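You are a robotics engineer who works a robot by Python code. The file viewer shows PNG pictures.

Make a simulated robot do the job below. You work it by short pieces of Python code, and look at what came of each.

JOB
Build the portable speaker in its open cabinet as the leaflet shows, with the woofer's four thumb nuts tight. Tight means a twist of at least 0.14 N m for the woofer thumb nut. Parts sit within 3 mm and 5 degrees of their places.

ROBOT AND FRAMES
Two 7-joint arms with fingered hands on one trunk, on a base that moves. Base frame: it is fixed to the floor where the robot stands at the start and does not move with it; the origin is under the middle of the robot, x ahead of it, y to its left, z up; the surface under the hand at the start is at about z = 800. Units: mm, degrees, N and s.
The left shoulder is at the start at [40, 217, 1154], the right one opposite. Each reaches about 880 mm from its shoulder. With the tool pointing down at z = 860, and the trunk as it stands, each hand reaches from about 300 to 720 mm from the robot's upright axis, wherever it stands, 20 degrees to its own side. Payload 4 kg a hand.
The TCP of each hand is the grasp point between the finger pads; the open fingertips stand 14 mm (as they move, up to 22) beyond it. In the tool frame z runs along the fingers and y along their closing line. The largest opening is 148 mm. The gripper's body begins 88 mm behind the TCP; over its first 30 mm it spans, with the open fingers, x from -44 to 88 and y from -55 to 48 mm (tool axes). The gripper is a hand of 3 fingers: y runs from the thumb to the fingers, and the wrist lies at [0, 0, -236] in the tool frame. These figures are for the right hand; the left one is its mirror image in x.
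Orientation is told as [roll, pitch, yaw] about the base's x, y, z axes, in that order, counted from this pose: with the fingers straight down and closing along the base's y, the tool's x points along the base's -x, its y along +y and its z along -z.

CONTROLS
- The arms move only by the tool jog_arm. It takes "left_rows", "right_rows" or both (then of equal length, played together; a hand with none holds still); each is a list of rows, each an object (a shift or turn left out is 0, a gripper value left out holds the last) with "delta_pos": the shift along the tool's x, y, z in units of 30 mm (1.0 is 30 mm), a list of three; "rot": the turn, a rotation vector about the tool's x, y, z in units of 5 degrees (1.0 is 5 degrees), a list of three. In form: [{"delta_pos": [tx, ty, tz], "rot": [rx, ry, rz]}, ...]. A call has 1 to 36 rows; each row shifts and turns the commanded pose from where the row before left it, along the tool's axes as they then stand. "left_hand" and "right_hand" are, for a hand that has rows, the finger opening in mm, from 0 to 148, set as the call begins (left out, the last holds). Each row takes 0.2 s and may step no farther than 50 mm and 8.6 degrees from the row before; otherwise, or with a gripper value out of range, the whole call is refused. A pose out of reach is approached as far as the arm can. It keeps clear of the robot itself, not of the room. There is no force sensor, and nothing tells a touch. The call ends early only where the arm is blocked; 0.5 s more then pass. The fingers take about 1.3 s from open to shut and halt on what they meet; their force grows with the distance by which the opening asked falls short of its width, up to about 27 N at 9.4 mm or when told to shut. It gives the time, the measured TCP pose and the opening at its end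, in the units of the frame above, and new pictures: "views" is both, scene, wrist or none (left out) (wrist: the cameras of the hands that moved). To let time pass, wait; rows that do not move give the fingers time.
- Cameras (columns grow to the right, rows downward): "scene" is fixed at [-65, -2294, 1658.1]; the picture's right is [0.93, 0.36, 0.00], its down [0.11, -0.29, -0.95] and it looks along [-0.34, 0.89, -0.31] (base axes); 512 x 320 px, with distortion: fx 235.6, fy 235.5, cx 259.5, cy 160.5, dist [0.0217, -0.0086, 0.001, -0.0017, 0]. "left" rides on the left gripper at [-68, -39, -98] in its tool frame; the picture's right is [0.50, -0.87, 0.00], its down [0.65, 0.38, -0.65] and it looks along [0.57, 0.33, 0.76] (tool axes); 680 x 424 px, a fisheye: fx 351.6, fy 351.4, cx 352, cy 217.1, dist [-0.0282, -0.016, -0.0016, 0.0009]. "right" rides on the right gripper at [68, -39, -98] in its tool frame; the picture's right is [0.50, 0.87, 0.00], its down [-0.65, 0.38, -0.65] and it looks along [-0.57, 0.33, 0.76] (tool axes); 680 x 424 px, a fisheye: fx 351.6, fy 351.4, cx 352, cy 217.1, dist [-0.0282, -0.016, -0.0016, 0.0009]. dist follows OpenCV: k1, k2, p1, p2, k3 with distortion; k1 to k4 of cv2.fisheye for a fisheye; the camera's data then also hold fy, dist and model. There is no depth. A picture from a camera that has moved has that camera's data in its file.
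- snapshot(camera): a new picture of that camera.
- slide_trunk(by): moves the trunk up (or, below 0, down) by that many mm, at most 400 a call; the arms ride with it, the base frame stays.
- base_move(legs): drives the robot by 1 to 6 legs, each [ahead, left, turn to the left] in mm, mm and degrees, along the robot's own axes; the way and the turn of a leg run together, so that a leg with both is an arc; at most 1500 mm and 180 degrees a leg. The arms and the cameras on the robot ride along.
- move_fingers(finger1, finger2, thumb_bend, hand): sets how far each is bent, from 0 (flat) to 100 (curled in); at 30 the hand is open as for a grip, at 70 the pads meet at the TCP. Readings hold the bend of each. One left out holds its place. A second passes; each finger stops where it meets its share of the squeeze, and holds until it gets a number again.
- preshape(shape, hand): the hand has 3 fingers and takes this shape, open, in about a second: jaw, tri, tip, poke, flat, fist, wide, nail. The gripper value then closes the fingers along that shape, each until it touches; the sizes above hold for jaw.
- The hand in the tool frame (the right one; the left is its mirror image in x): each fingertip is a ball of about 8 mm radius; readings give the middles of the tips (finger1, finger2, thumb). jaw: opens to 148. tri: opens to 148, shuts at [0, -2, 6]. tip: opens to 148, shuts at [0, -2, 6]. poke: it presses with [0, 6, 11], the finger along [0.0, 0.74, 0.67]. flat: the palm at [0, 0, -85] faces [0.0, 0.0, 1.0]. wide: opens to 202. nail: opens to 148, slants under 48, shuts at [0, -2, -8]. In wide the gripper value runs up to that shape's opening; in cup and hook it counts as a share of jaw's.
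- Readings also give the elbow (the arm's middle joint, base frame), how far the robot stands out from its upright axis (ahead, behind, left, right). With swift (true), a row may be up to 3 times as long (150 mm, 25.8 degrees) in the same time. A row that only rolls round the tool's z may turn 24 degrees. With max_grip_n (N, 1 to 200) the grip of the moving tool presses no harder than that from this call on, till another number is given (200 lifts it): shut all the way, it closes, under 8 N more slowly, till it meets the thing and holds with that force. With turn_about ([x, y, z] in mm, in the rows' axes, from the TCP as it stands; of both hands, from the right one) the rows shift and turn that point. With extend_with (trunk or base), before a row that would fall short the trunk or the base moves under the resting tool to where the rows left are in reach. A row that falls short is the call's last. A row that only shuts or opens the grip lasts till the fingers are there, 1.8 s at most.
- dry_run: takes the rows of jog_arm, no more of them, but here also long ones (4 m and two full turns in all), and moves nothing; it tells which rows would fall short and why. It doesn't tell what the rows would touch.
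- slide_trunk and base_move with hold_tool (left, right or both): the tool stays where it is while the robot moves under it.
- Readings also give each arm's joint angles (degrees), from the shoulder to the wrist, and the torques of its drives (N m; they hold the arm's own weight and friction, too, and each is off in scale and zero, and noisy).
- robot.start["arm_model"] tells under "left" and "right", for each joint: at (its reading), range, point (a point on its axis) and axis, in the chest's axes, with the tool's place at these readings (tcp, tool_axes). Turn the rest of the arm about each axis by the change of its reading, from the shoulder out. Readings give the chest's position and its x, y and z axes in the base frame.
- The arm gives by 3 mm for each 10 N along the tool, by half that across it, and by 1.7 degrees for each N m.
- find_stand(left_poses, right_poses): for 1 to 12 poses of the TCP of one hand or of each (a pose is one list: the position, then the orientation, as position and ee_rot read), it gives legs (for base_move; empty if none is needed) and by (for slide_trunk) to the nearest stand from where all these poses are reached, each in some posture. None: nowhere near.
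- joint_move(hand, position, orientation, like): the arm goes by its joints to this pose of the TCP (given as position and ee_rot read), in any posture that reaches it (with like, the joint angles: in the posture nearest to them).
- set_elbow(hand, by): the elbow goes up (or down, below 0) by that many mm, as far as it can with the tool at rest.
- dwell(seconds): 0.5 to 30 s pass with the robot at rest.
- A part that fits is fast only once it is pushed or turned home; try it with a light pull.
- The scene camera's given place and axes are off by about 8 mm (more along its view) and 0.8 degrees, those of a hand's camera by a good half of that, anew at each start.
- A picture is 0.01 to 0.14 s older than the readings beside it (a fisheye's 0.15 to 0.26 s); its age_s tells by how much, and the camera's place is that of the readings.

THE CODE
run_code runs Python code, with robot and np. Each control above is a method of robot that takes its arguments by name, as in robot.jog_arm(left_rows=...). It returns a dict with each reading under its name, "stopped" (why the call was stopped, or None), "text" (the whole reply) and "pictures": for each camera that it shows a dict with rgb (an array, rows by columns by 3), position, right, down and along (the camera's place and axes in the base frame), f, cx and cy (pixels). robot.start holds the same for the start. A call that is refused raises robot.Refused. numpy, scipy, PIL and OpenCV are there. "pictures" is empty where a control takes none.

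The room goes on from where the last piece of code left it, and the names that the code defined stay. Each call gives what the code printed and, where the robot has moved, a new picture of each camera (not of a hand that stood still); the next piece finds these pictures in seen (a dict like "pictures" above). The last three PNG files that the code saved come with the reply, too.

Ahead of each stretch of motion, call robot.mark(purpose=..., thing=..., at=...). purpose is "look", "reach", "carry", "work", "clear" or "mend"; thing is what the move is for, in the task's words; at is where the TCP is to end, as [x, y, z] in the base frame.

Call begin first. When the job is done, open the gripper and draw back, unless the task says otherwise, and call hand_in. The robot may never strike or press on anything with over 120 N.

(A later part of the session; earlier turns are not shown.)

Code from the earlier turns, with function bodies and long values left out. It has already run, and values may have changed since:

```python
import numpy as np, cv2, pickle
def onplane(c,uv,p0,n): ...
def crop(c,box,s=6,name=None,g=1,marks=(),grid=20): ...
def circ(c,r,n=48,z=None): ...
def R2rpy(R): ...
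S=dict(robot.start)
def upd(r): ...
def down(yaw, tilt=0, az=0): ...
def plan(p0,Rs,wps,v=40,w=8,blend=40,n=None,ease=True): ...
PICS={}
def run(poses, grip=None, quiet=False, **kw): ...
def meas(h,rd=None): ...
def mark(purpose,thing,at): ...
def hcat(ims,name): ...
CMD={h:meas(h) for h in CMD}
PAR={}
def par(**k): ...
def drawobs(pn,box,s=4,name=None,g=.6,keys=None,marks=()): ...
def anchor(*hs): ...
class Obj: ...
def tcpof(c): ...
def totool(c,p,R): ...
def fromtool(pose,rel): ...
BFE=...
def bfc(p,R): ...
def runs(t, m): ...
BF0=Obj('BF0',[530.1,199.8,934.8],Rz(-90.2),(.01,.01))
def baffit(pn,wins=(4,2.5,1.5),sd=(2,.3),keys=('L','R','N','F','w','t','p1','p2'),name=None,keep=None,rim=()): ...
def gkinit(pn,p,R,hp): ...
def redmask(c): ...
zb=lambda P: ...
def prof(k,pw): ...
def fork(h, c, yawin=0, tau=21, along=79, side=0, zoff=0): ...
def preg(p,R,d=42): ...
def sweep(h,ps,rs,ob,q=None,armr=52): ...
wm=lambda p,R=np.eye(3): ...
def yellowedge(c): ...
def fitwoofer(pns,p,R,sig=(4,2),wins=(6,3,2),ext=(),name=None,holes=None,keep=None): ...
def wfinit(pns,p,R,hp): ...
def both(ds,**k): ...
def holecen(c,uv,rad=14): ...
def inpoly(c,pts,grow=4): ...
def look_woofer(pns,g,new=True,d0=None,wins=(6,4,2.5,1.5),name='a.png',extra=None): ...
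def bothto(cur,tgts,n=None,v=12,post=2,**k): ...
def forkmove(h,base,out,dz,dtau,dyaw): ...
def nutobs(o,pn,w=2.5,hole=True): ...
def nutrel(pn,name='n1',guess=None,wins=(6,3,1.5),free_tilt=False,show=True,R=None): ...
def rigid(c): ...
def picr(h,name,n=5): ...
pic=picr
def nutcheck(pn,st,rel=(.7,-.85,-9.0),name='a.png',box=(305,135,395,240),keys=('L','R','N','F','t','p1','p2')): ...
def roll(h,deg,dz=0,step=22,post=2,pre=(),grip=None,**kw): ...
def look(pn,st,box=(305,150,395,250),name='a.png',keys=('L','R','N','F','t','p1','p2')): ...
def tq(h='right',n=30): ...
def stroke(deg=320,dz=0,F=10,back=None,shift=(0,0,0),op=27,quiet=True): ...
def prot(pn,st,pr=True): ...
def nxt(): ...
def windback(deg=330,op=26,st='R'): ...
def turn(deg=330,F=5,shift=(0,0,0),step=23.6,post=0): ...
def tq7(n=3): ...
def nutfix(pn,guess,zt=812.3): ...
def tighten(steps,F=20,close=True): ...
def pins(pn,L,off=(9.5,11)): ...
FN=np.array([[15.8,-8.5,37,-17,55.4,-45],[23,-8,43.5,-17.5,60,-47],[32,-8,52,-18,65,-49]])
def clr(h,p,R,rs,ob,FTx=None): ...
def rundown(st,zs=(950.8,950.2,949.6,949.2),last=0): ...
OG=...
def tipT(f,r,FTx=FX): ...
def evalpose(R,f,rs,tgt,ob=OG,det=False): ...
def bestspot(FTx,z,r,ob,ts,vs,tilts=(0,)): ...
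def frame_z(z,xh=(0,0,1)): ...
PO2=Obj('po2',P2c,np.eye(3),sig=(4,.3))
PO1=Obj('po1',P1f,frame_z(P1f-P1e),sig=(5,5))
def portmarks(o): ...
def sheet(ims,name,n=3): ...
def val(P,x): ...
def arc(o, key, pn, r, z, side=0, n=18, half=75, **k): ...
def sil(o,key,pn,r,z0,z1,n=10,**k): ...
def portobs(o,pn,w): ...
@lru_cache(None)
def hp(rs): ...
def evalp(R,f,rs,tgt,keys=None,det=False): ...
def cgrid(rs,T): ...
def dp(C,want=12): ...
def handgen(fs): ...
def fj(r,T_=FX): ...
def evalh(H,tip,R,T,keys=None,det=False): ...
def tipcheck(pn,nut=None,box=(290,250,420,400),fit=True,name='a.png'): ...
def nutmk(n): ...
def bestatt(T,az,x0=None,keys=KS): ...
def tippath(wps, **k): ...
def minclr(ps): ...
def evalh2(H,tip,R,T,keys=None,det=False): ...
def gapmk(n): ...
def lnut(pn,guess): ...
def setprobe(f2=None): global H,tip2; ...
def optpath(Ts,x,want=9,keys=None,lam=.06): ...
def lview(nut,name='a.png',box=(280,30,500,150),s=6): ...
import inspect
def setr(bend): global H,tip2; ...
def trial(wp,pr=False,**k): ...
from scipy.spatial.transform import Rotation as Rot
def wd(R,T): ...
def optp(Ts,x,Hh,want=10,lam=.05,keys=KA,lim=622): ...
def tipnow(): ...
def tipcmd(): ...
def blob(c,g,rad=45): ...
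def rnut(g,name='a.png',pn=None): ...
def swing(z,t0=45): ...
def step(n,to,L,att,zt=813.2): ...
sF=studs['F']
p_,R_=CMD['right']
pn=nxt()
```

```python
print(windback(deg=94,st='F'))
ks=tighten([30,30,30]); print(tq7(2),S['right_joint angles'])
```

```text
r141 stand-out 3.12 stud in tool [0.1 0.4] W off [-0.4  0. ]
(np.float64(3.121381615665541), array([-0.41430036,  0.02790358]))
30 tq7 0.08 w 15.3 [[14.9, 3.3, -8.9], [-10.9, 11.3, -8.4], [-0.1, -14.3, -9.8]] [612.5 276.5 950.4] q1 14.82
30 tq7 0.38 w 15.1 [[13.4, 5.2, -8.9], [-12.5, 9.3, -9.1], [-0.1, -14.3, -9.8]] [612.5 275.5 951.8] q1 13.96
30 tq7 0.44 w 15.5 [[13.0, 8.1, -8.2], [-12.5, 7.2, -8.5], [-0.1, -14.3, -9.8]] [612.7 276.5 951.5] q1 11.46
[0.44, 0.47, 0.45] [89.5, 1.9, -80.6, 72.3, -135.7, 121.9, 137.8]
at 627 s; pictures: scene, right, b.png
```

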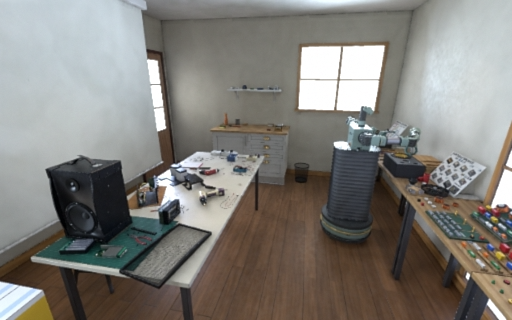

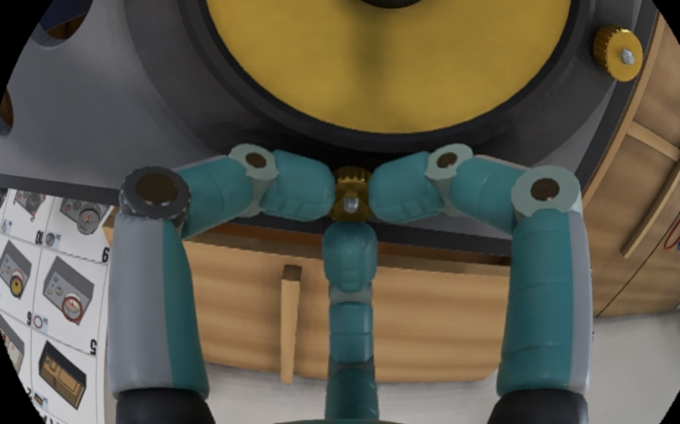

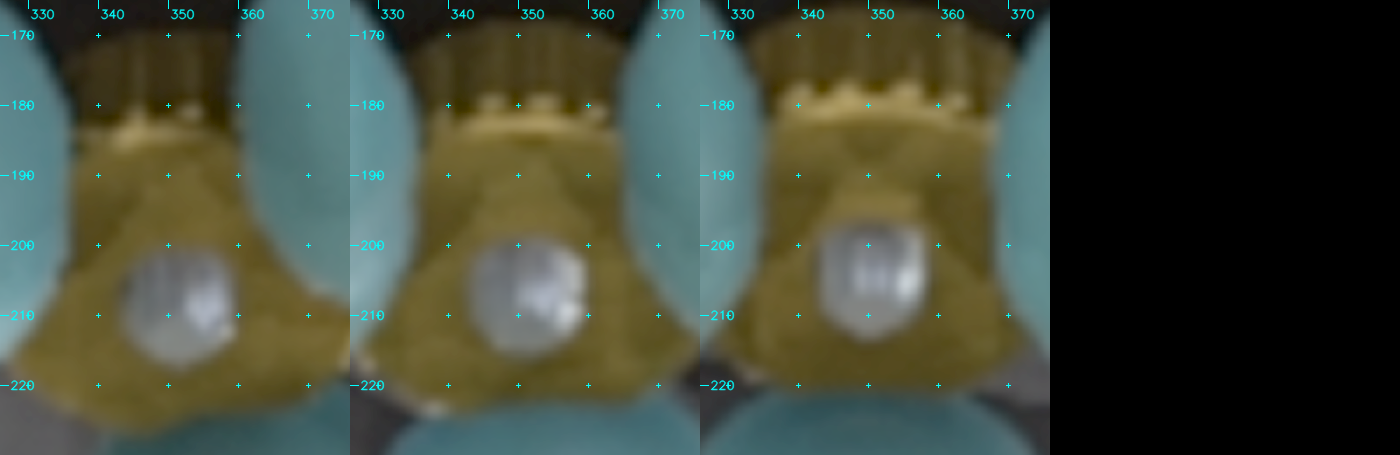

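```python
mark('clear','thumb nut',[612,275,985])
p_,R_=CMD['right']
run({'right':[(p_,R_)]*3},{'right':34},quiet=True,max_grip_n=200)
anchor('right'); p_,R_=CMD['right']; print(p_.round(1),R2rpy(R_).round(1),S['right_grip_width'])
mark('reach','port tube',[634,-76,873])
wps=[(p_+[0,0,32],R_),(np.array([622,30,985.]),down(-4)),(np.array([634,-76,928.]),down(0))]
ps=plan(p_,R_,wps,v=36,w=6,blend=28)
print([(p.round(0).tolist(),clr('right',p,R,(25,)*3,OG,FN)[0]) for p,R in ps])
r=run({'right':ps})
upd(robot.preshape(shape='tri',hand='right'))
pn=nxt(); c=pic('right',pn); print(pn,S['right_fingertips'])
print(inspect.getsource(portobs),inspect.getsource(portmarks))
```

```text
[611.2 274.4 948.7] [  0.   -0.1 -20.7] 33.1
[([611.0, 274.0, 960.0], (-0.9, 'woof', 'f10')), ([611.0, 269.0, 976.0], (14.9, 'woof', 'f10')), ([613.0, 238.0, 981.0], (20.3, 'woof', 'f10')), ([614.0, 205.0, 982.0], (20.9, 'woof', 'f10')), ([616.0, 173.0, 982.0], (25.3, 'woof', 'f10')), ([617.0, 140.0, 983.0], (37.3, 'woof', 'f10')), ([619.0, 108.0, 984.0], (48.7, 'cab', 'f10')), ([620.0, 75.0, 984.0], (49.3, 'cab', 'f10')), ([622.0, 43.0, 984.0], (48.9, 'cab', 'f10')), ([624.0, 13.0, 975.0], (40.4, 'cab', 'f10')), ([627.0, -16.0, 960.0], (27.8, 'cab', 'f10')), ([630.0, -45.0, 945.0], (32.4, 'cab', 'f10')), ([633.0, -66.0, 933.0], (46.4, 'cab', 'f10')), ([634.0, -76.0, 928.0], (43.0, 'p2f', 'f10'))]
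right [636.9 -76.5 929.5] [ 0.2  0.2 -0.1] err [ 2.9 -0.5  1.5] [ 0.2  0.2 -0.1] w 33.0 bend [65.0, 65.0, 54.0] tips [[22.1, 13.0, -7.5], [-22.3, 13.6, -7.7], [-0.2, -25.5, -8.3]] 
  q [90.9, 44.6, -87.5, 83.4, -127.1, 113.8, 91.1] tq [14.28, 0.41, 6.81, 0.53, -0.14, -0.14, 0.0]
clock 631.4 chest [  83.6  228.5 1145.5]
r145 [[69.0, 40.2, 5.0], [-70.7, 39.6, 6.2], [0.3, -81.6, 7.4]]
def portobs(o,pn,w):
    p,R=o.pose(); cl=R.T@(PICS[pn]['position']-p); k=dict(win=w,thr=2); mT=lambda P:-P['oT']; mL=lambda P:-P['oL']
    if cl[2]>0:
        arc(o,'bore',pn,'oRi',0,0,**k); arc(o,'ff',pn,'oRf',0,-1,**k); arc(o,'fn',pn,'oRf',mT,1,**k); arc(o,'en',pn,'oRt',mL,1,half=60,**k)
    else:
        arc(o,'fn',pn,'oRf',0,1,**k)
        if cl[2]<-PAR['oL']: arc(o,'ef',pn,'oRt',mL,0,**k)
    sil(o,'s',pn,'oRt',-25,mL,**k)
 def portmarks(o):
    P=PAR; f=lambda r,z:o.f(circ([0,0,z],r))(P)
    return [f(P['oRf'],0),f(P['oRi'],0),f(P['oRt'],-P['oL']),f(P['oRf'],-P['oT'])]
at 632 s; pictures: scene, right
```

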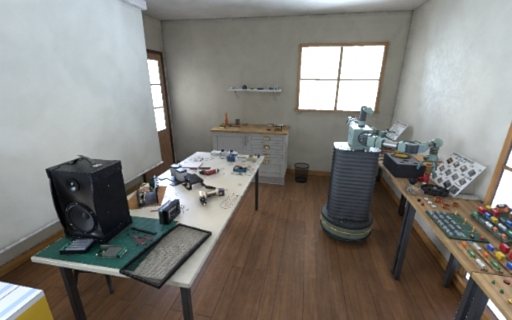

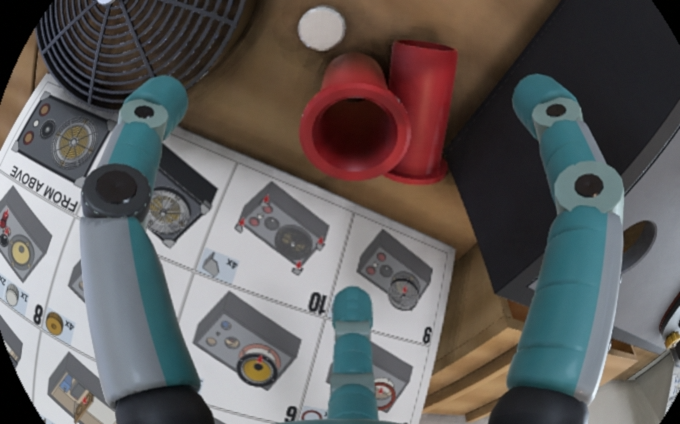

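```python
print({k_:round(float(v),2) for k_,v in PAR.items() if k_[0]=='o' or k_[:2] in('kn','tw','gr','p1','p2','h_')})
print(PO1.pose(),PO2.pose(),PO1.n if hasattr(PO1,'n') else PO1.__dict__.keys())
```

```text
__init__ (s, name, p, R, sig=(10, 10))
pose (s, P=None)
pts (s, pn, L, sig=0.6)
edge (s, key, pn, X, **k)
fit (s, extra=(), verbose=False)
{'knob.x': 610.09, 'knob.y': -112.2, 'knob.z': 815.8, 'p1x': 546.47, 'p1y': -41.58, 'p2x': 625.86, 'p2y': -68.03, 'oRf': 25.57, 'oRi': 19.43, 'oRt': 19.77, 'oL': 84.31, 'oT': 2.81}
(array([663.03035091, -15.40194524, 826.64289784]), array([[-0.45789183, -0.12233138,  0.88055103],
       [ 0.88633306,  0.01395923,  0.46283782],
       [-0.0689114 ,  0.99239114,  0.10203453]])) (array([634.13667567, -75.90648305, 885.18079173]), array([[ 0.99999469,  0.00003743, -0.00325909],
       [-0.00003983,  0.99999973, -0.00073716],
       [ 0.00325906,  0.00073729,  0.99999442]])) po1
at 632 s; pictures: none, as the robot has not moved
```

```python
Q2=Obj('q2',[634,-76,885.2],np.eye(3),sig=(5,1))
for w_ in(6,3,1.5):
    for pn in('r145','r122','r123'): portobs(Q2,pn,w_)
    Q2.fit(extra=('oRf','oRt','oL','oT','oRi') if w_<5 else ())
print(Q2.pose()[0].round(2),Q2.pose()[1][:,2].round(3),{k_:round(float(PAR[k_]),2) for k_ in('oRf','oRt','oL','oT','oRi')})
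Q1=Obj('q1',*PO1.pose(),sig=(5,4))
for w_ in(5,3,1.5):
    for pn in('r145','r121','r122','r120'): portobs(Q1,pn,w_)
    Q1.fit()
print(Q1.pose()[0].round(2),Q1.pose()[1][:,2].round(3))
a=drawobs('r145',(280,0,480,200),4.5,g=.7,marks=portmarks(Q2)+portmarks(Q1)); b=drawobs('r122',(380,110,580,370),3.5,g=.7,marks=portmarks(Q2)+portmarks(Q1))
hcat([a,b],'a.png')
```

```text
[635.2  -75.45 884.68] [0.    0.003 1.   ] {'oRf': 25.76, 'oRt': 20.08, 'oL': 80.67, 'oT': 2.36, 'oRi': 19.6}
[662.33 -15.95 828.2 ] [0.888 0.442 0.127]
at 632 s; pictures: a.png
```

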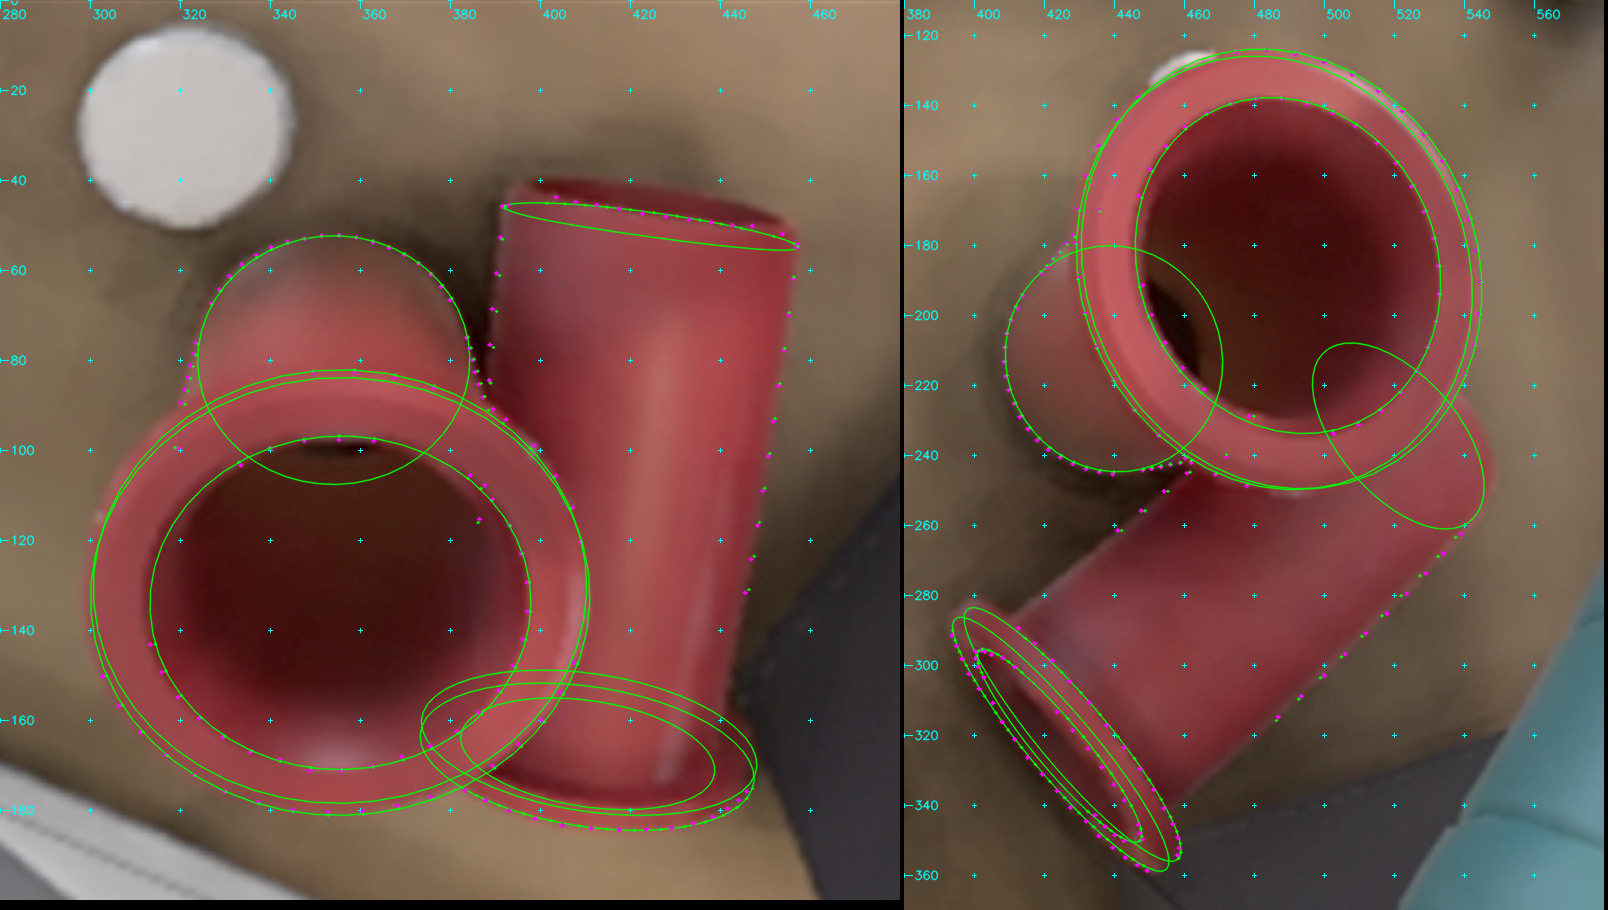

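```python
anchor('right'); p_,R_=CMD['right']; c=PICS['r145']; e=p_-tcpof(c)[0]; print(e)
tgt=np.array([635.2,-75.5+1.0,874.5])
ps=plan(p_,R_,[(tgt,down(0))],n=7); run({'right':ps+[ps[-1]]},{'right':70})
pn=nxt(); c=pic('right',pn)
o=Obj('q2b',*Q2.pose(),sig=(5,1))
for w_ in(6,3,1.5): portobs(o,pn,w_); o.fit()
print(o.pose()[0].round(1),totool(c,*o.pose())[0].round(1)); drawobs(pn,(200,30,500,330),3,g=.7,marks=portmarks(o),name='a.png')
```

```text
[-0.11330489  0.47444448  0.27740505]
right [633.4 -72.6 873.9] [ 0.1 -0.4  0.5] err [-1.8  1.9 -0.6] [ 0.1 -0.4  0.5] w 60.2 bend [56.0, 56.0, 53.0] tips [[29.7, 16.7, 4.9], [-28.7, 17.1, 5.3], [-0.2, -39.5, 4.5]] 
  q [84.0, 44.8, -86.4, 84.6, -128.6, 107.4, 94.8] tq [14.12, 1.29, 6.54, 1.08, -0.14, -0.14, -0.02]
clock 634.3 chest [  83.5  228.6 1145.5]
[633.7 -75.7 884.8] [  0.2  -2.6 -11.3]
at 634 s; pictures: scene, right, a.png
```

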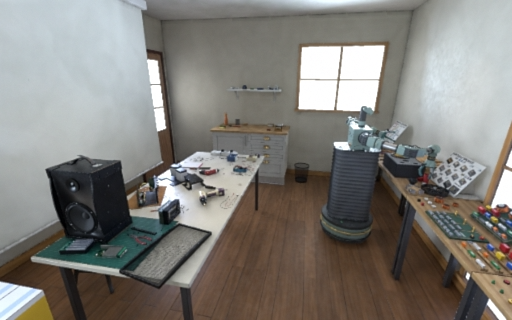

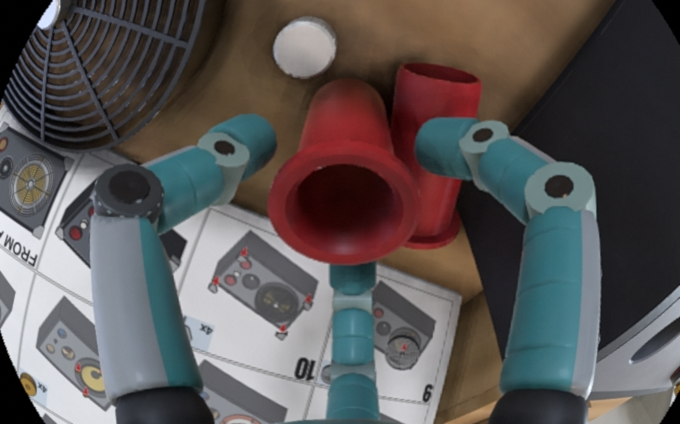

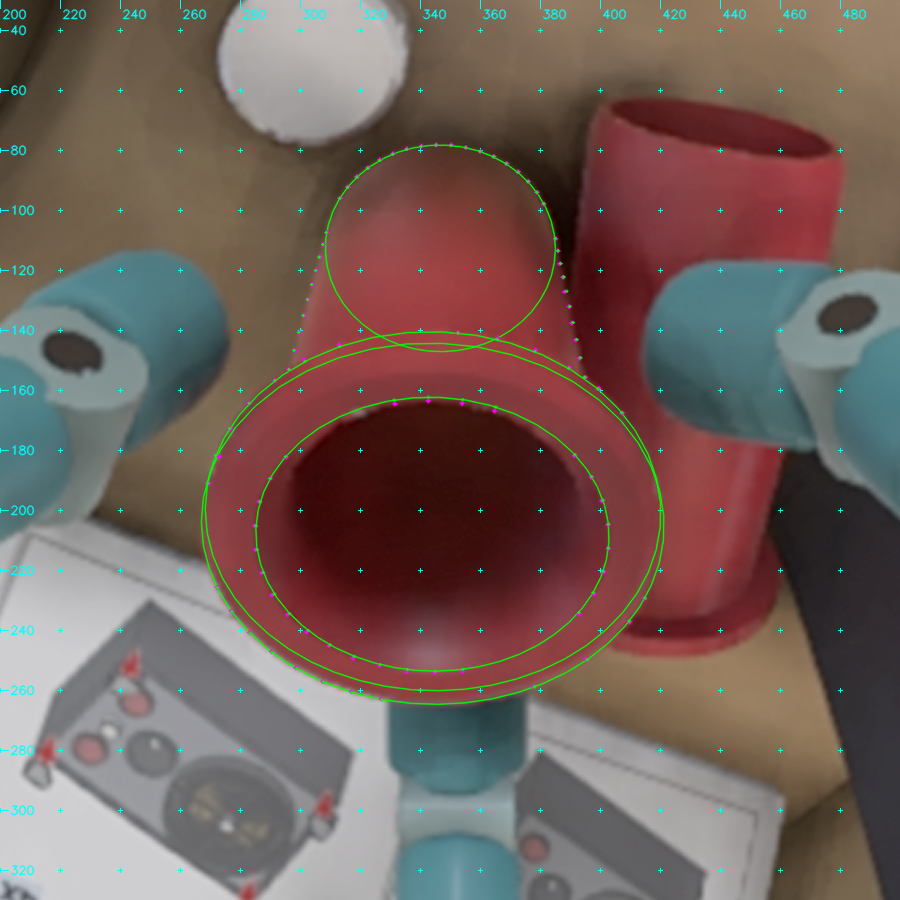

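```python
r=run({'right':[CMD['right']]},{'right':0},max_grip_n=8,quiet=True); print(S['right_grip_width'],S['right_fingertips'])
mark('carry','port tube',[588.3,64.7,960])
p_,R_=CMD['right']; ps=plan(p_,R_,[(p_+[0,-3,60],R_)],n=5); run({'right':ps+[ps[-1]]},quiet=True); print(S['right_grip_width'],S['right_fingertips'])
pn=nxt(); c=pic('right',pn); rel0=totool(PICS['r146'],*o.pose())
o2=Obj('q2c',*fromtool(tcpof(c),rel0),sig=(5,5))
for w_ in(8,4,2,1.5): portobs(o2,pn,w_); o2.fit()
relP=totool(c,*o2.pose()); print(relP[0].round(1),relP[1][:,2].round(3)); drawobs(pn,(200,30,500,330),3,g=.7,marks=portmarks(o2),name='a.png')
```

```text
34.8 [[22.6, 12.9, 5.4], [-22.0, 12.6, 5.8], [0.0, -26.2, 5.9]]
35.2 [[22.6, 12.9, 5.4], [-22.0, 12.6, 5.8], [0.0, -26.2, 5.9]]
[  0.6   0.6 -12.4] [ 0.012  0.045 -0.999]
at 638 s; pictures: scene, right, a.png
```

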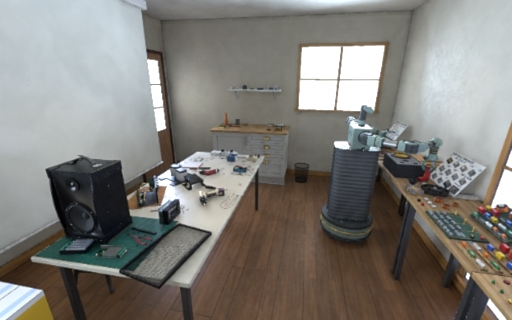

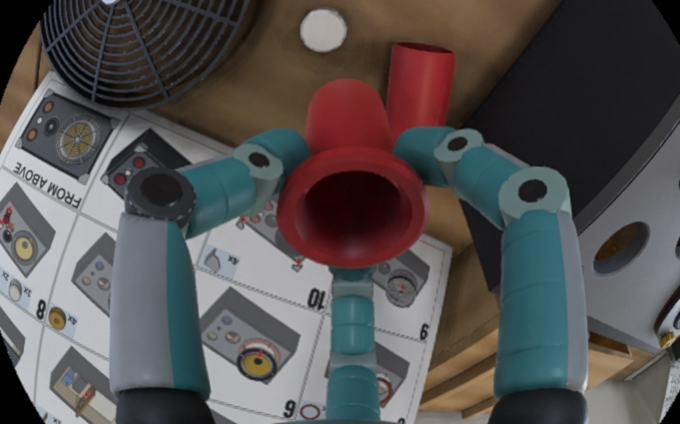

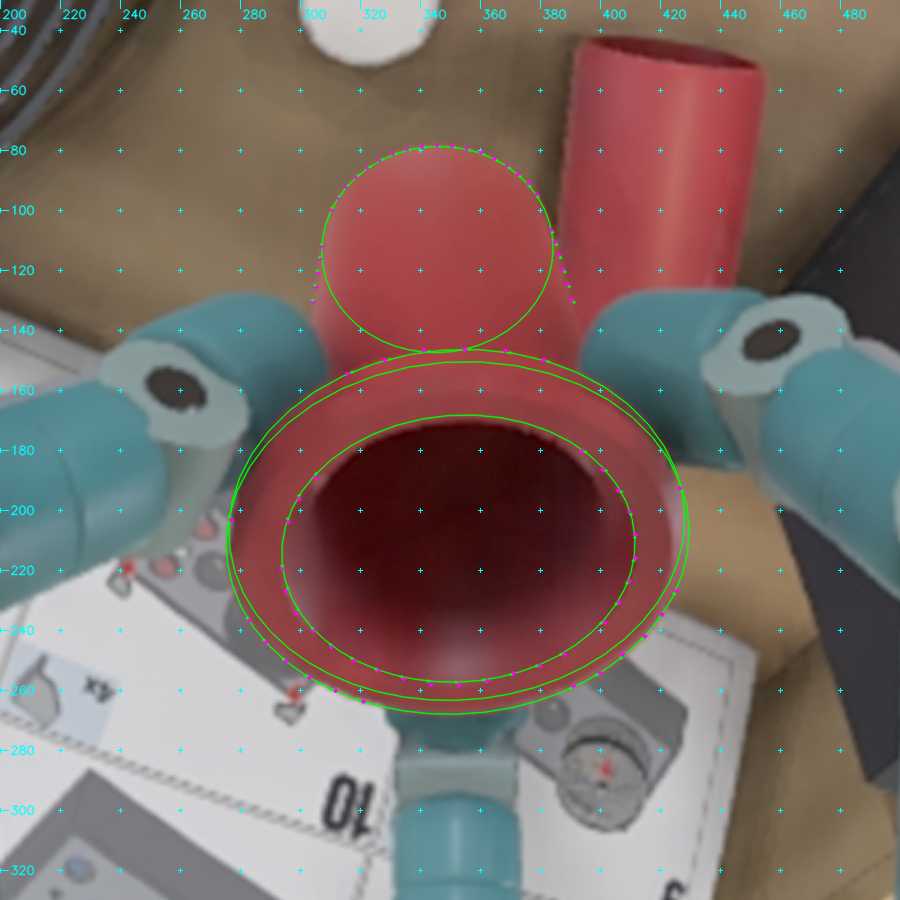

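```python
pb,Rb=BF0.pose(); HO={k_:(pb+BFE[k_](PAR)@Rb.T) for k_ in('p1','p2','t')}
def cfit(X):
    A=np.c_[2*X[:,:2],np.ones(len(X))]; s=np.linalg.lstsq(A,(X[:,:2]**2).sum(1),rcond=None)[0]; return np.r_[s[:2],X[:,2].mean()],np.sqrt(s[2]+s[0]**2+s[1]**2)
HC={k_:cfit(X) for k_,X in HO.items()}; print(HC, BFE.keys())
def upright(rel,yaw):
    # hand attitude near down(yaw) that makes the held part's z vertical
    R=down(yaw); a=R@rel[1][:,2]; ax=np.cross(a,[0,0,1]); n_=np.linalg.norm(ax)
    return Rot.from_rotvec(ax/n_*np.arcsin(n_)).as_matrix()@R if n_>1e-9 else R
far=max(('p1','p2'),key=lambda k_:HC[k_][0][0]); near='p1' if far=='p2' else 'p2'; hF=HC[far][0]; hN=HC[near][0]
Ru=upright(relP,0); L_=PAR['oL']; pt=np.array([hF[0],hF[1],hF[2]+L_+8])-Ru@relP[0]; print(pt,R2rpy(Ru))
anchor('right'); p_,R_=CMD['right']
wps=[(np.array([628,-62,pt[2]+14]),Ru),(np.array([pt[0]+4,pt[1]-25,pt[2]+12]),Ru),(pt,Ru)]
ps=plan(p_,R_,wps,v=26,w=5,blend=25)
print([(p+R@(relP[0]-relP[1][:,2]*L_)).round(0).tolist() for p,R in ps])
```

```text
{'p1': (array([587.88518906,  64.65245358, 934.8       ]), np.float64(20.511977323887567)), 'p2': (array([471.37271893,  65.05916048, 934.8       ]), np.float64(20.511977323880718)), 't': (array([529.87030689, 133.99803948, 934.8       ]), np.float64(30.360259807107255))} dict_keys(['N', 'F', 'R', 'L', 'w', 't', 'k', 'p1', 'p2'])
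[ 588.3490355    64.61253289 1011.09124574] [2.56034681 0.71188541 0.01590868]
[[634.0, -79.0, 874.0], [632.0, -75.0, 892.0], [631.0, -70.0, 917.0], [629.0, -64.0, 940.0], [624.0, -52.0, 954.0], [616.0, -30.0, 956.0], [608.0, -7.0, 956.0], [600.0, 17.0, 955.0], [592.0, 42.0, 952.0], [589.0, 57.0, 947.0], [588.0, 65.0, 943.0]]
at 638 s; pictures: none, as the robot has not moved
```

```python
r=run({'right':ps+[ps[-1]]*2})
def portcheck(hole,rel,box=(270,40,430,200),keys=('p1','p2','t','L','R','N','F'),name='a.png'):
    pn=nxt(); c=pic('right',pn)
    o=Obj('q_'+pn,*fromtool(tcpof(c),rel),sig=(3,3))
    for w_ in(4,2,1.5): portobs(o,pn,w_); o.fit()
    rl=totool(c,*o.pose())
    return pn,rl
pn,rl=portcheck(hF,relP); print(rl[0].round(1),rl[1][:,2].round(3))
c=PICS[pn]; crop(c,(270,20,430,180),6,g=.7,marks=[circ(hF,20.5)],name='a.png')
```

```text
right [ 588.9   65.5 1011.8] [ 2.7  0.9 -0.2] err [0.5 0.9 0.7] [ 0.1  0.2 -0.2] w 35.2 bend [61.0, 60.0, 60.0] tips [[22.6, 12.9, 5.4], [-22.0, 12.6, 5.8], [0.0, -26.2, 5.9]] 
  q [96.4, 34.1, -81.8, 95.2, -124.4, 123.1, 109.5] tq [13.95, -0.9, 6.65, 0.35, -0.13, -0.05, -0.02]
clock 640.7 chest [  82.6  227.3 1152.9]
[  0.6   0.6 -12.4] [ 0.013  0.045 -0.999]
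at 641 s; pictures: scene, right, a.png
```

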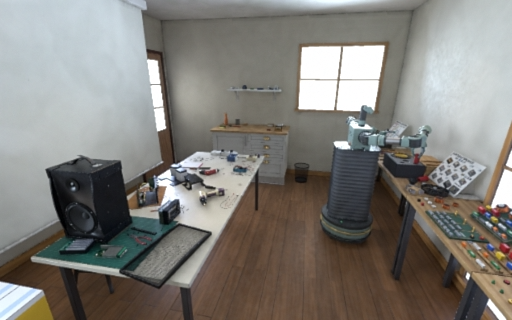

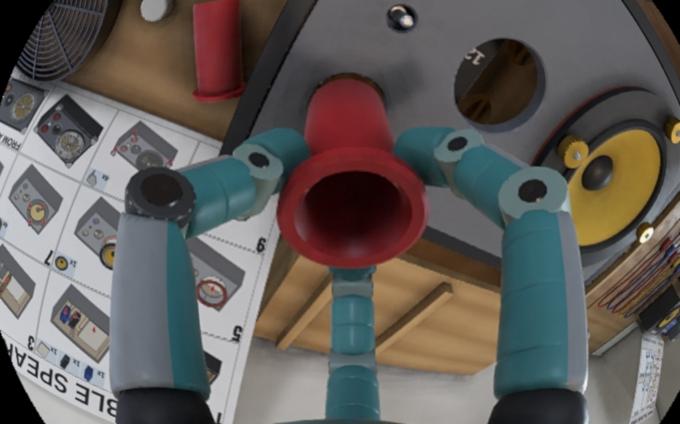

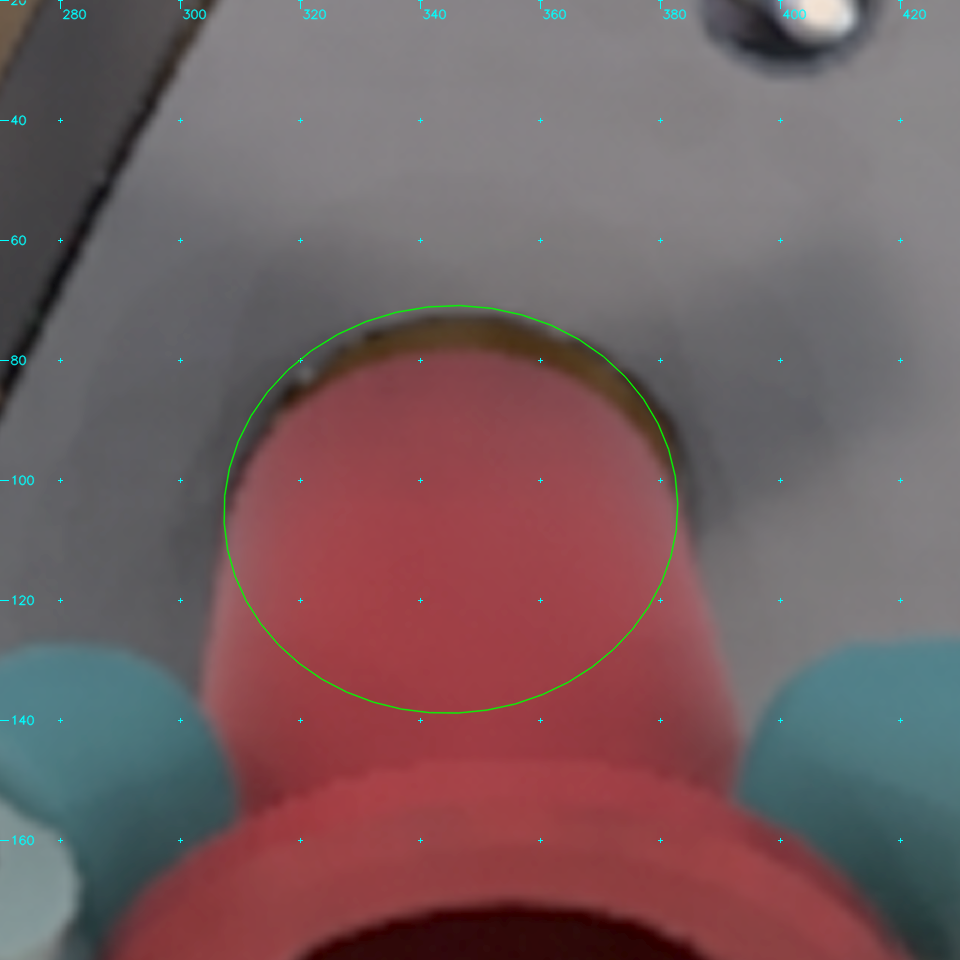

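```python
par(hR=(20.5,.01))
def holefit(pn,h,r='hR',half=62,wins=(3,2,1.5)):
    o=Obj('h_'+pn,h,np.eye(3),sig=(4,.01)); par(**{'h_'+pn+'_z':(934.8,.05)})
    for w_ in wins: arc(o,'a',pn,r,0,1,half=half,win=w_,thr=2); o.fit()
    return o.pose()[0]
h=holefit(pn,hF+[1,.5,0]); c=PICS[pn]; pw,Rw=fromtool(tcpof(c),rl); bot=pw-Rw[:,2]*PAR['oL']
print('hole',h.round(2),'bottom',bot.round(2),'axis',Rw[:,2].round(3),'off',(bot-h).round(2),PAR['oL'])
drawobs(pn,(290,55,400,135),9,g=.7,marks=[circ(h,20.5)],name='a.png')
```

```text
hole [587.69  66.48 934.8 ] bottom [588.74  65.08 943.95] axis [ 0.002 -0.001  1.   ] off [ 1.05 -1.41  9.15] 80.67361771348605
at 641 s; pictures: a.png
```

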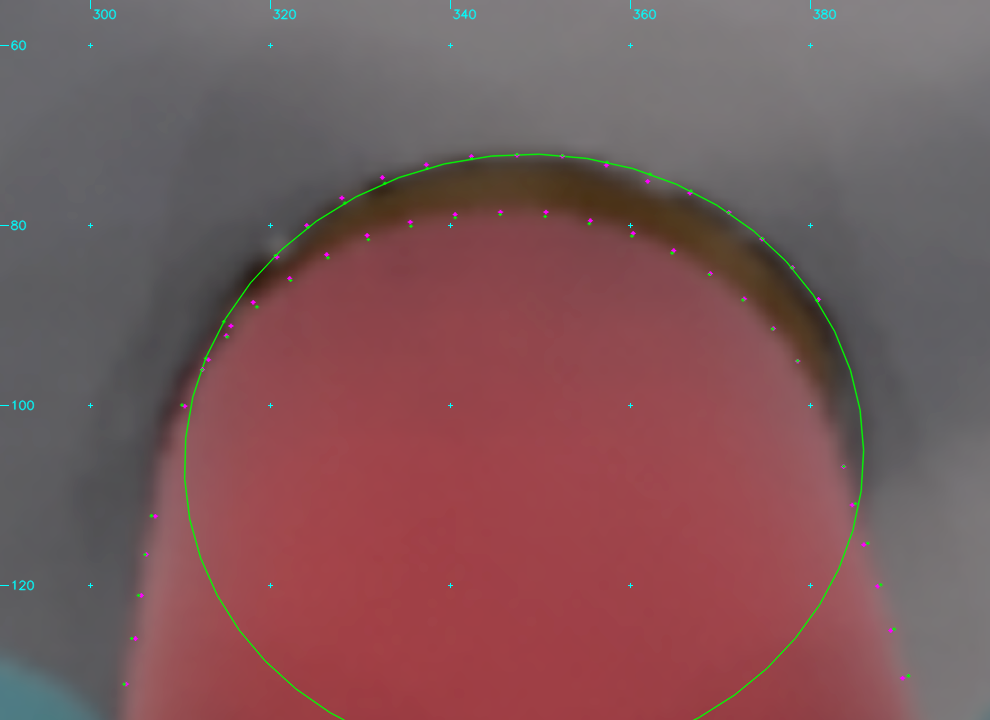

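```python
p_,R_=CMD['right']; ps=plan(p_,R_,[(p_+[-.6,.5,-6.5],R_)],n=3); run({'right':ps+[ps[-1]]*2},quiet=True)
pn,rl=portcheck(hF,rl); c=PICS[pn]; h=holefit(pn,hF+[0,.8,0],half=50,wins=(1.5,1.2)); pw,Rw=fromtool(tcpof(c),rl); bot=pw-Rw[:,2]*PAR['oL']
print('hole',h.round(2),'bottom',bot.round(2),'axis',Rw[:,2].round(3),'off',(bot-h).round(2))
crop(c,(290,55,400,135),9,g=.6,name='a.png')
```

```text
hole [587.98  66.01 934.8 ] bottom [588.82  67.17 936.  ] axis [0.002 0.001 1.   ] off [0.84 1.16 1.2 ]
at 642 s; pictures: scene, right, a.png
```

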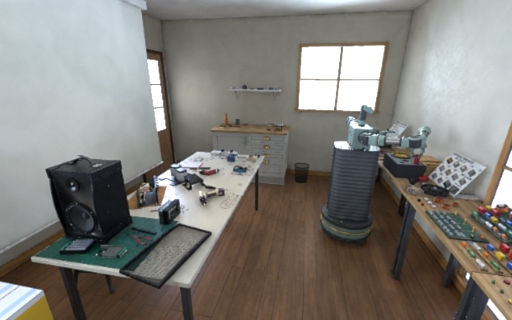

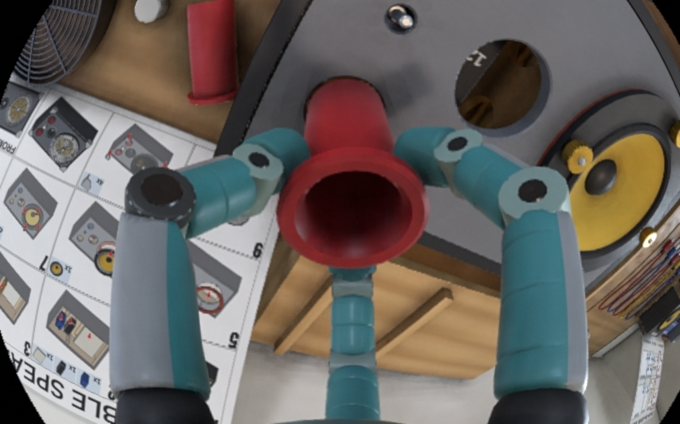

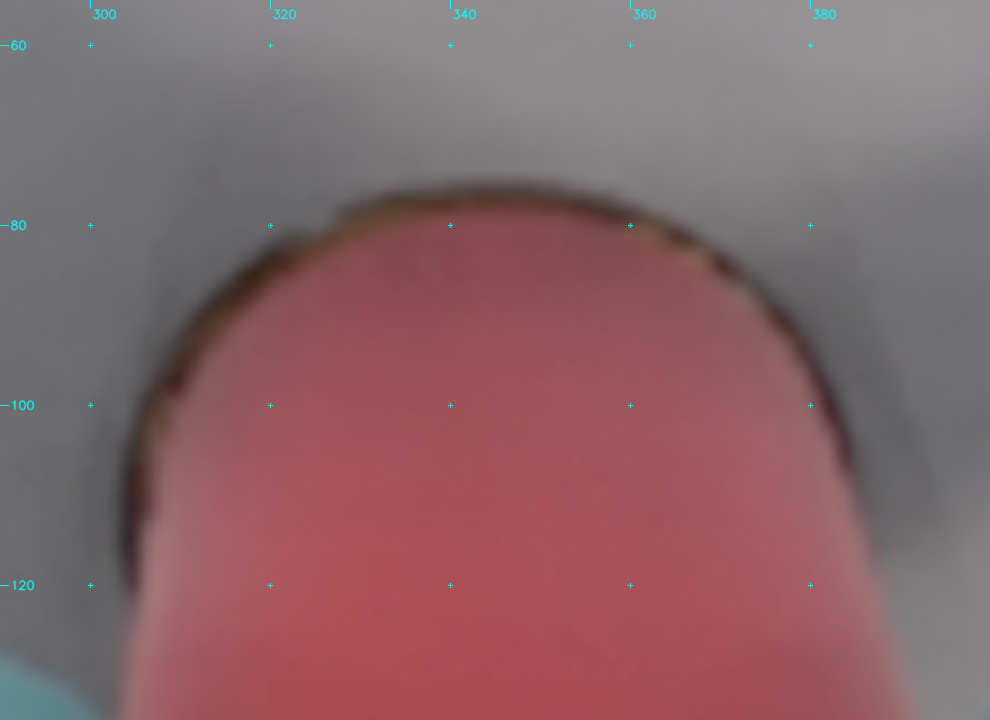

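```python
p_,R_=CMD['right']; ps=[(p_+[-.6,-.8,-1],R_),(p_+[-.6,-.8,-3],R_),(p_+[-.6,-.8,-6],R_),(p_+[-.6,-.8,-10],R_),(p_+[-.6,-.8,-14],R_)]; run({'right':ps+[ps[-1]]})
pn,rl=portcheck(hF,rl); print(rl[0].round(1),rl[1][:,2].round(3)); c=PICS[pn]
crop(c,(260,55,440,275),4,g=.6,name='a.png')
```

```text
right [588.7  65.3 990.5] [ 2.7  0.9 -0.2] err [ 1.6  1.  -0.1] [ 0.1  0.2 -0.2] w 36.4 bend [61.0, 60.0, 60.0] tips [[21.9, 13.0, 5.1], [-23.1, 13.0, 6.3], [0.0, -26.2, 5.9]] 
  q [93.7, 34.4, -81.8, 96.4, -125.4, 121.0, 111.1] tq [14.02, 0.47, 7.11, 1.1, -0.1, -0.09, 0.01]
clock 643.3 chest [  82.7  227.3 1152.9]
[  0.2   0.3 -12.5] [ 0.025  0.026 -0.999]
at 643 s; pictures: scene, right, a.png
```

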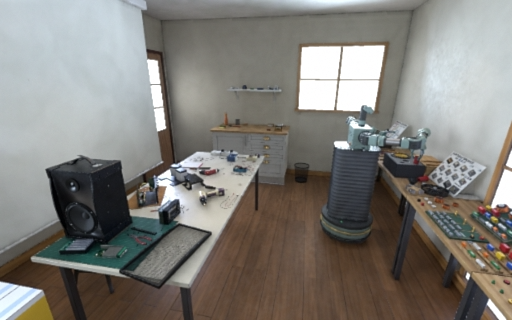

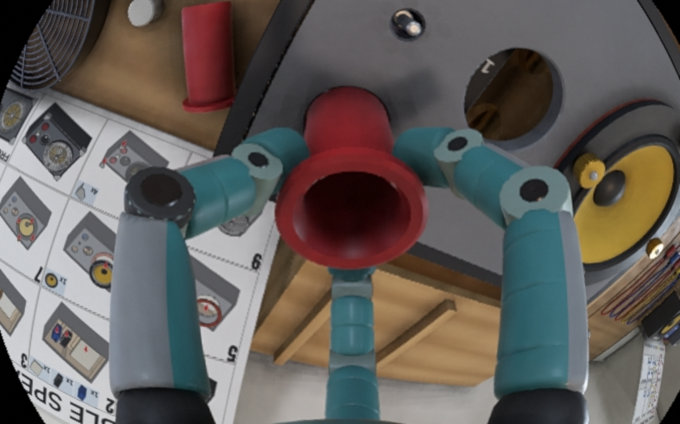

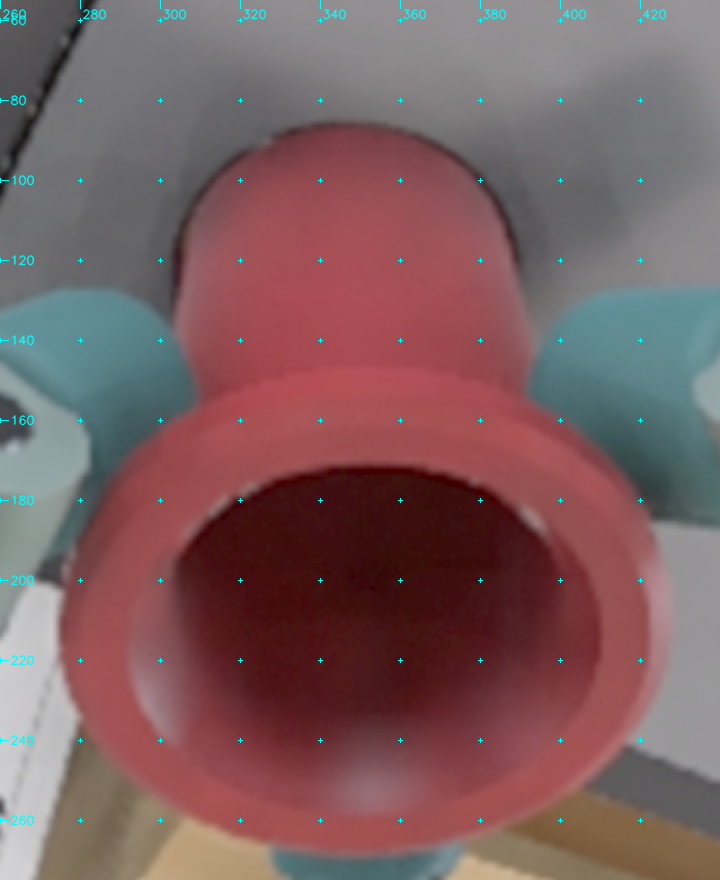

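```python
p_,R_=CMD['right']; tgt=p_.copy(); tgt[2]=952; Rn=Rot.from_rotvec(.4*Rot.from_matrix(down(0)@R_.T).as_rotvec()).as_matrix()@R_
ps=plan(p_,R_,[(tgt,Rn)],n=6); run({'right':ps+[ps[-1]]})
pn=nxt(); c=pic('right',pn); a=crop(c,(240,55,460,295),3,g=.6)
p_,R_=CMD['right']; run({'right':[(p_,R_)]*4},{'right':74},quiet=True); print(S['right_fingertips'])
pn=nxt(); c=pic('right',pn); b=crop(c,(240,55,460,295),3,g=.6); hcat([a,b],'a.png')
```

```text
right [587.3  66.6 951.1] [ 1.5  0.8 -0.3] err [ 0.2  2.3 -0.9] [-0.   0.4 -0.3] w 36.4 bend [61.0, 60.0, 60.0] tips [[21.9, 13.0, 5.1], [-22.2, 13.4, 6.0], [0.0, -26.2, 5.9]] 
  q [89.5, 34.3, -82.8, 97.6, -127.9, 117.9, 113.6] tq [14.2, -0.04, 6.87, 1.24, -0.17, -0.13, -0.03]
clock 644.8 chest [  82.6  227.3 1152.9]
[[37.6, 21.8, 6.0], [-39.2, 22.4, 4.6], [-0.4, -43.6, 6.4]]
at 647 s; pictures: scene, right, a.png
```

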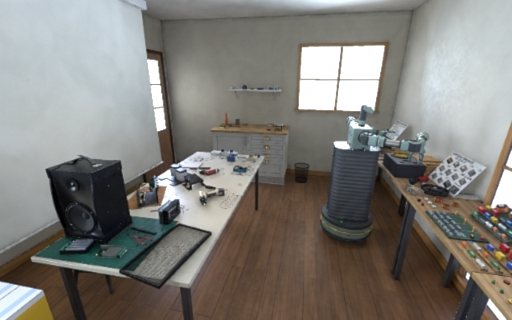

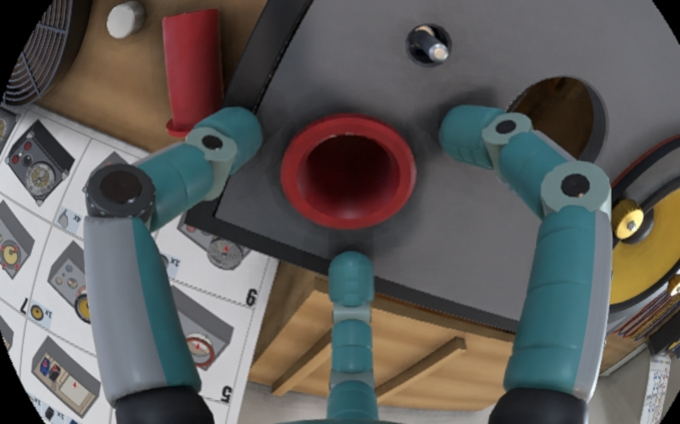

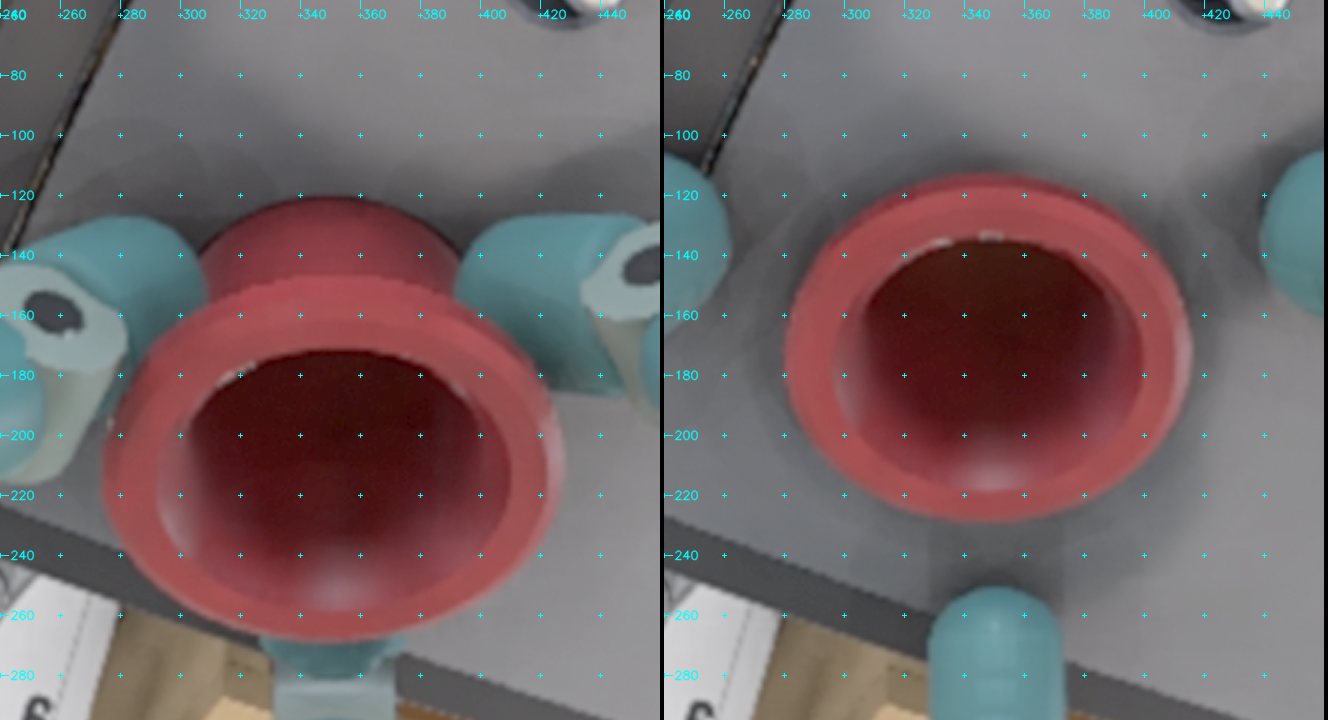

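```python
def flangefit(pn,h,z0=942,wins=(8,4,2,1.5)):
    o=Obj('f_'+pn,[h[0],h[1],z0],np.eye(3),sig=(6,1.0))
    for w_ in wins:
        k=dict(win=w_,thr=2); arc(o,'bore',pn,'oRi',0,-1,**k); arc(o,'ff',pn,'oRf',0,-1,half=95,**k); arc(o,'fn',pn,'oRf',lambda P:-P['oT'],1,**k); o.fit()
    return o
c=PICS[pn]; baffit(pn,sd=(1.5,.2),keys=('t','L','R','k','p2'))
o=flangefit(pn,hF,944); print(o.pose()[0].round(2),o.pose()[1][:,2].round(3),tcpof(c)[0].round(1))
# the height from the known axis of the hole
for u in[(349,228.3)]:
    cam=c['position']; dd=np.r_[(hF-cam)[:2],0]; dd/=np.linalg.norm(dd); print(onplane(c,u,hF+dd*PAR['oRf'],dd).round(1))
drawobs(pn,(260,90,440,250),6,g=.7,marks=[circ(hF,25.8)],name='a.png')
```

```text
r152 [-1.   -0.56  0.2   0.08  0.1   0.23]; 
rms 0.22 bad: []
[587.7   65.02 941.39] [0.029 0.015 0.999] [587.5  65.7 950.6]
[610.   77.8 940.3]
at 647 s; pictures: a.png
```

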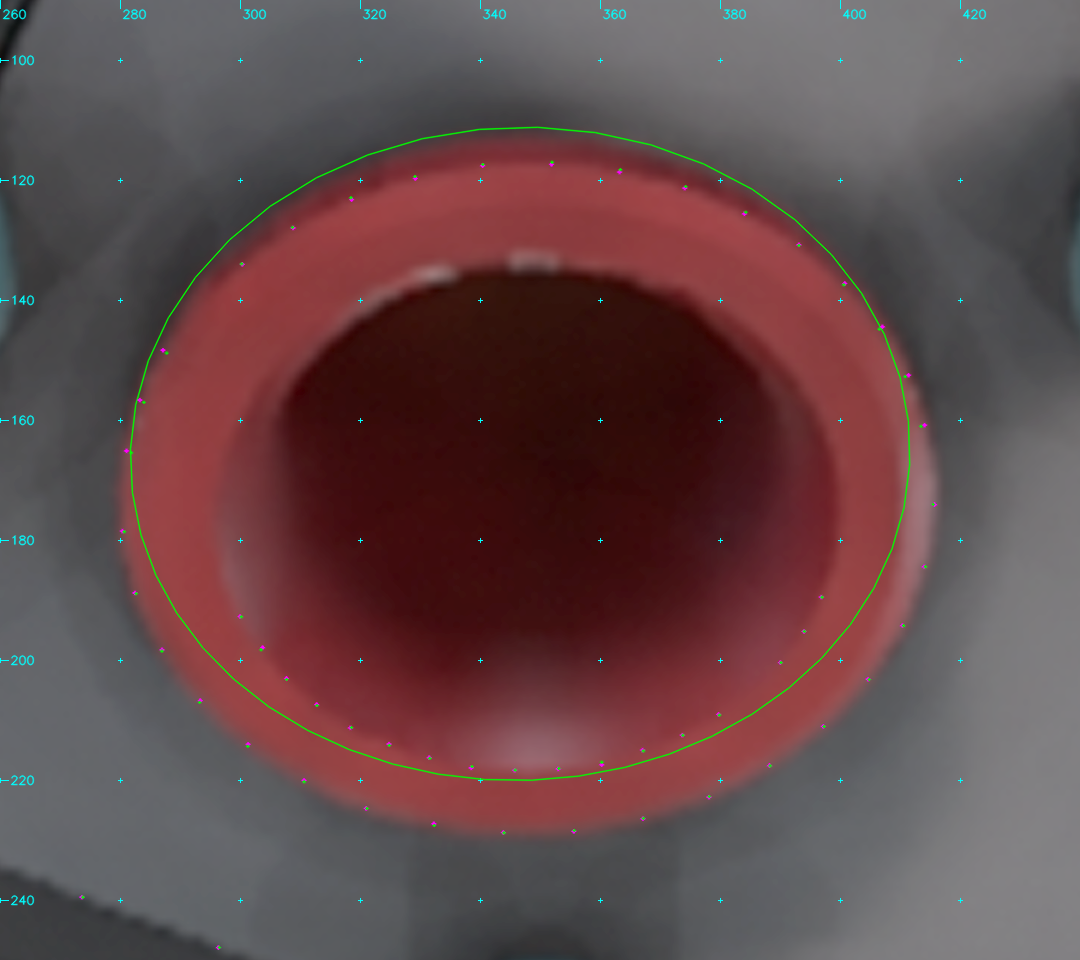

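```python
mark('work','port tube (press home)',[hF[0],hF[1],950])
p_,R_=CMD['right']; m_=meas('right')[0]; e=p_-tcpof(c)[0]; print(e)
pu=np.array([hF[0]+e[0]*.5,hF[1]-1,961.]); ps=[(p_+[0,0,6],R_),(pu,down(0))]
run({'right':ps},quiet=True); run({'right':[(pu,down(0))]*3},{'right':28},max_grip_n=200,quiet=True); print(S['right_fingertips'],S['right_grip_width'],meas('right')[0].round(1),S['right_joint torques'])
pn=nxt(); c=pic('right',pn); baffit(pn,sd=(1.5,.2),keys=('t','L','R','k','p2')); print(tcpof(c)[0].round(1)); crop(c,(240,70,460,270),4,g=.7,name='a.png')
```

```text
[-0.34070873 -1.36204287  1.35305842]
[[17.7, 11.7, 5.7], [-19.4, 10.6, 5.9], [-0.1, -21.6, 6.4]] 26.8 [588.7  64.8 959.7] [14.29, 0.12, 6.9, 1.05, -0.1, -0.09, 0.01]

r153 [ 0.66  1.41 -1.2   0.22  0.26  0.26]; 
rms 0.54 bad: []
[589.2  66.  958.3]
at 650 s; pictures: scene, right, a.png
```

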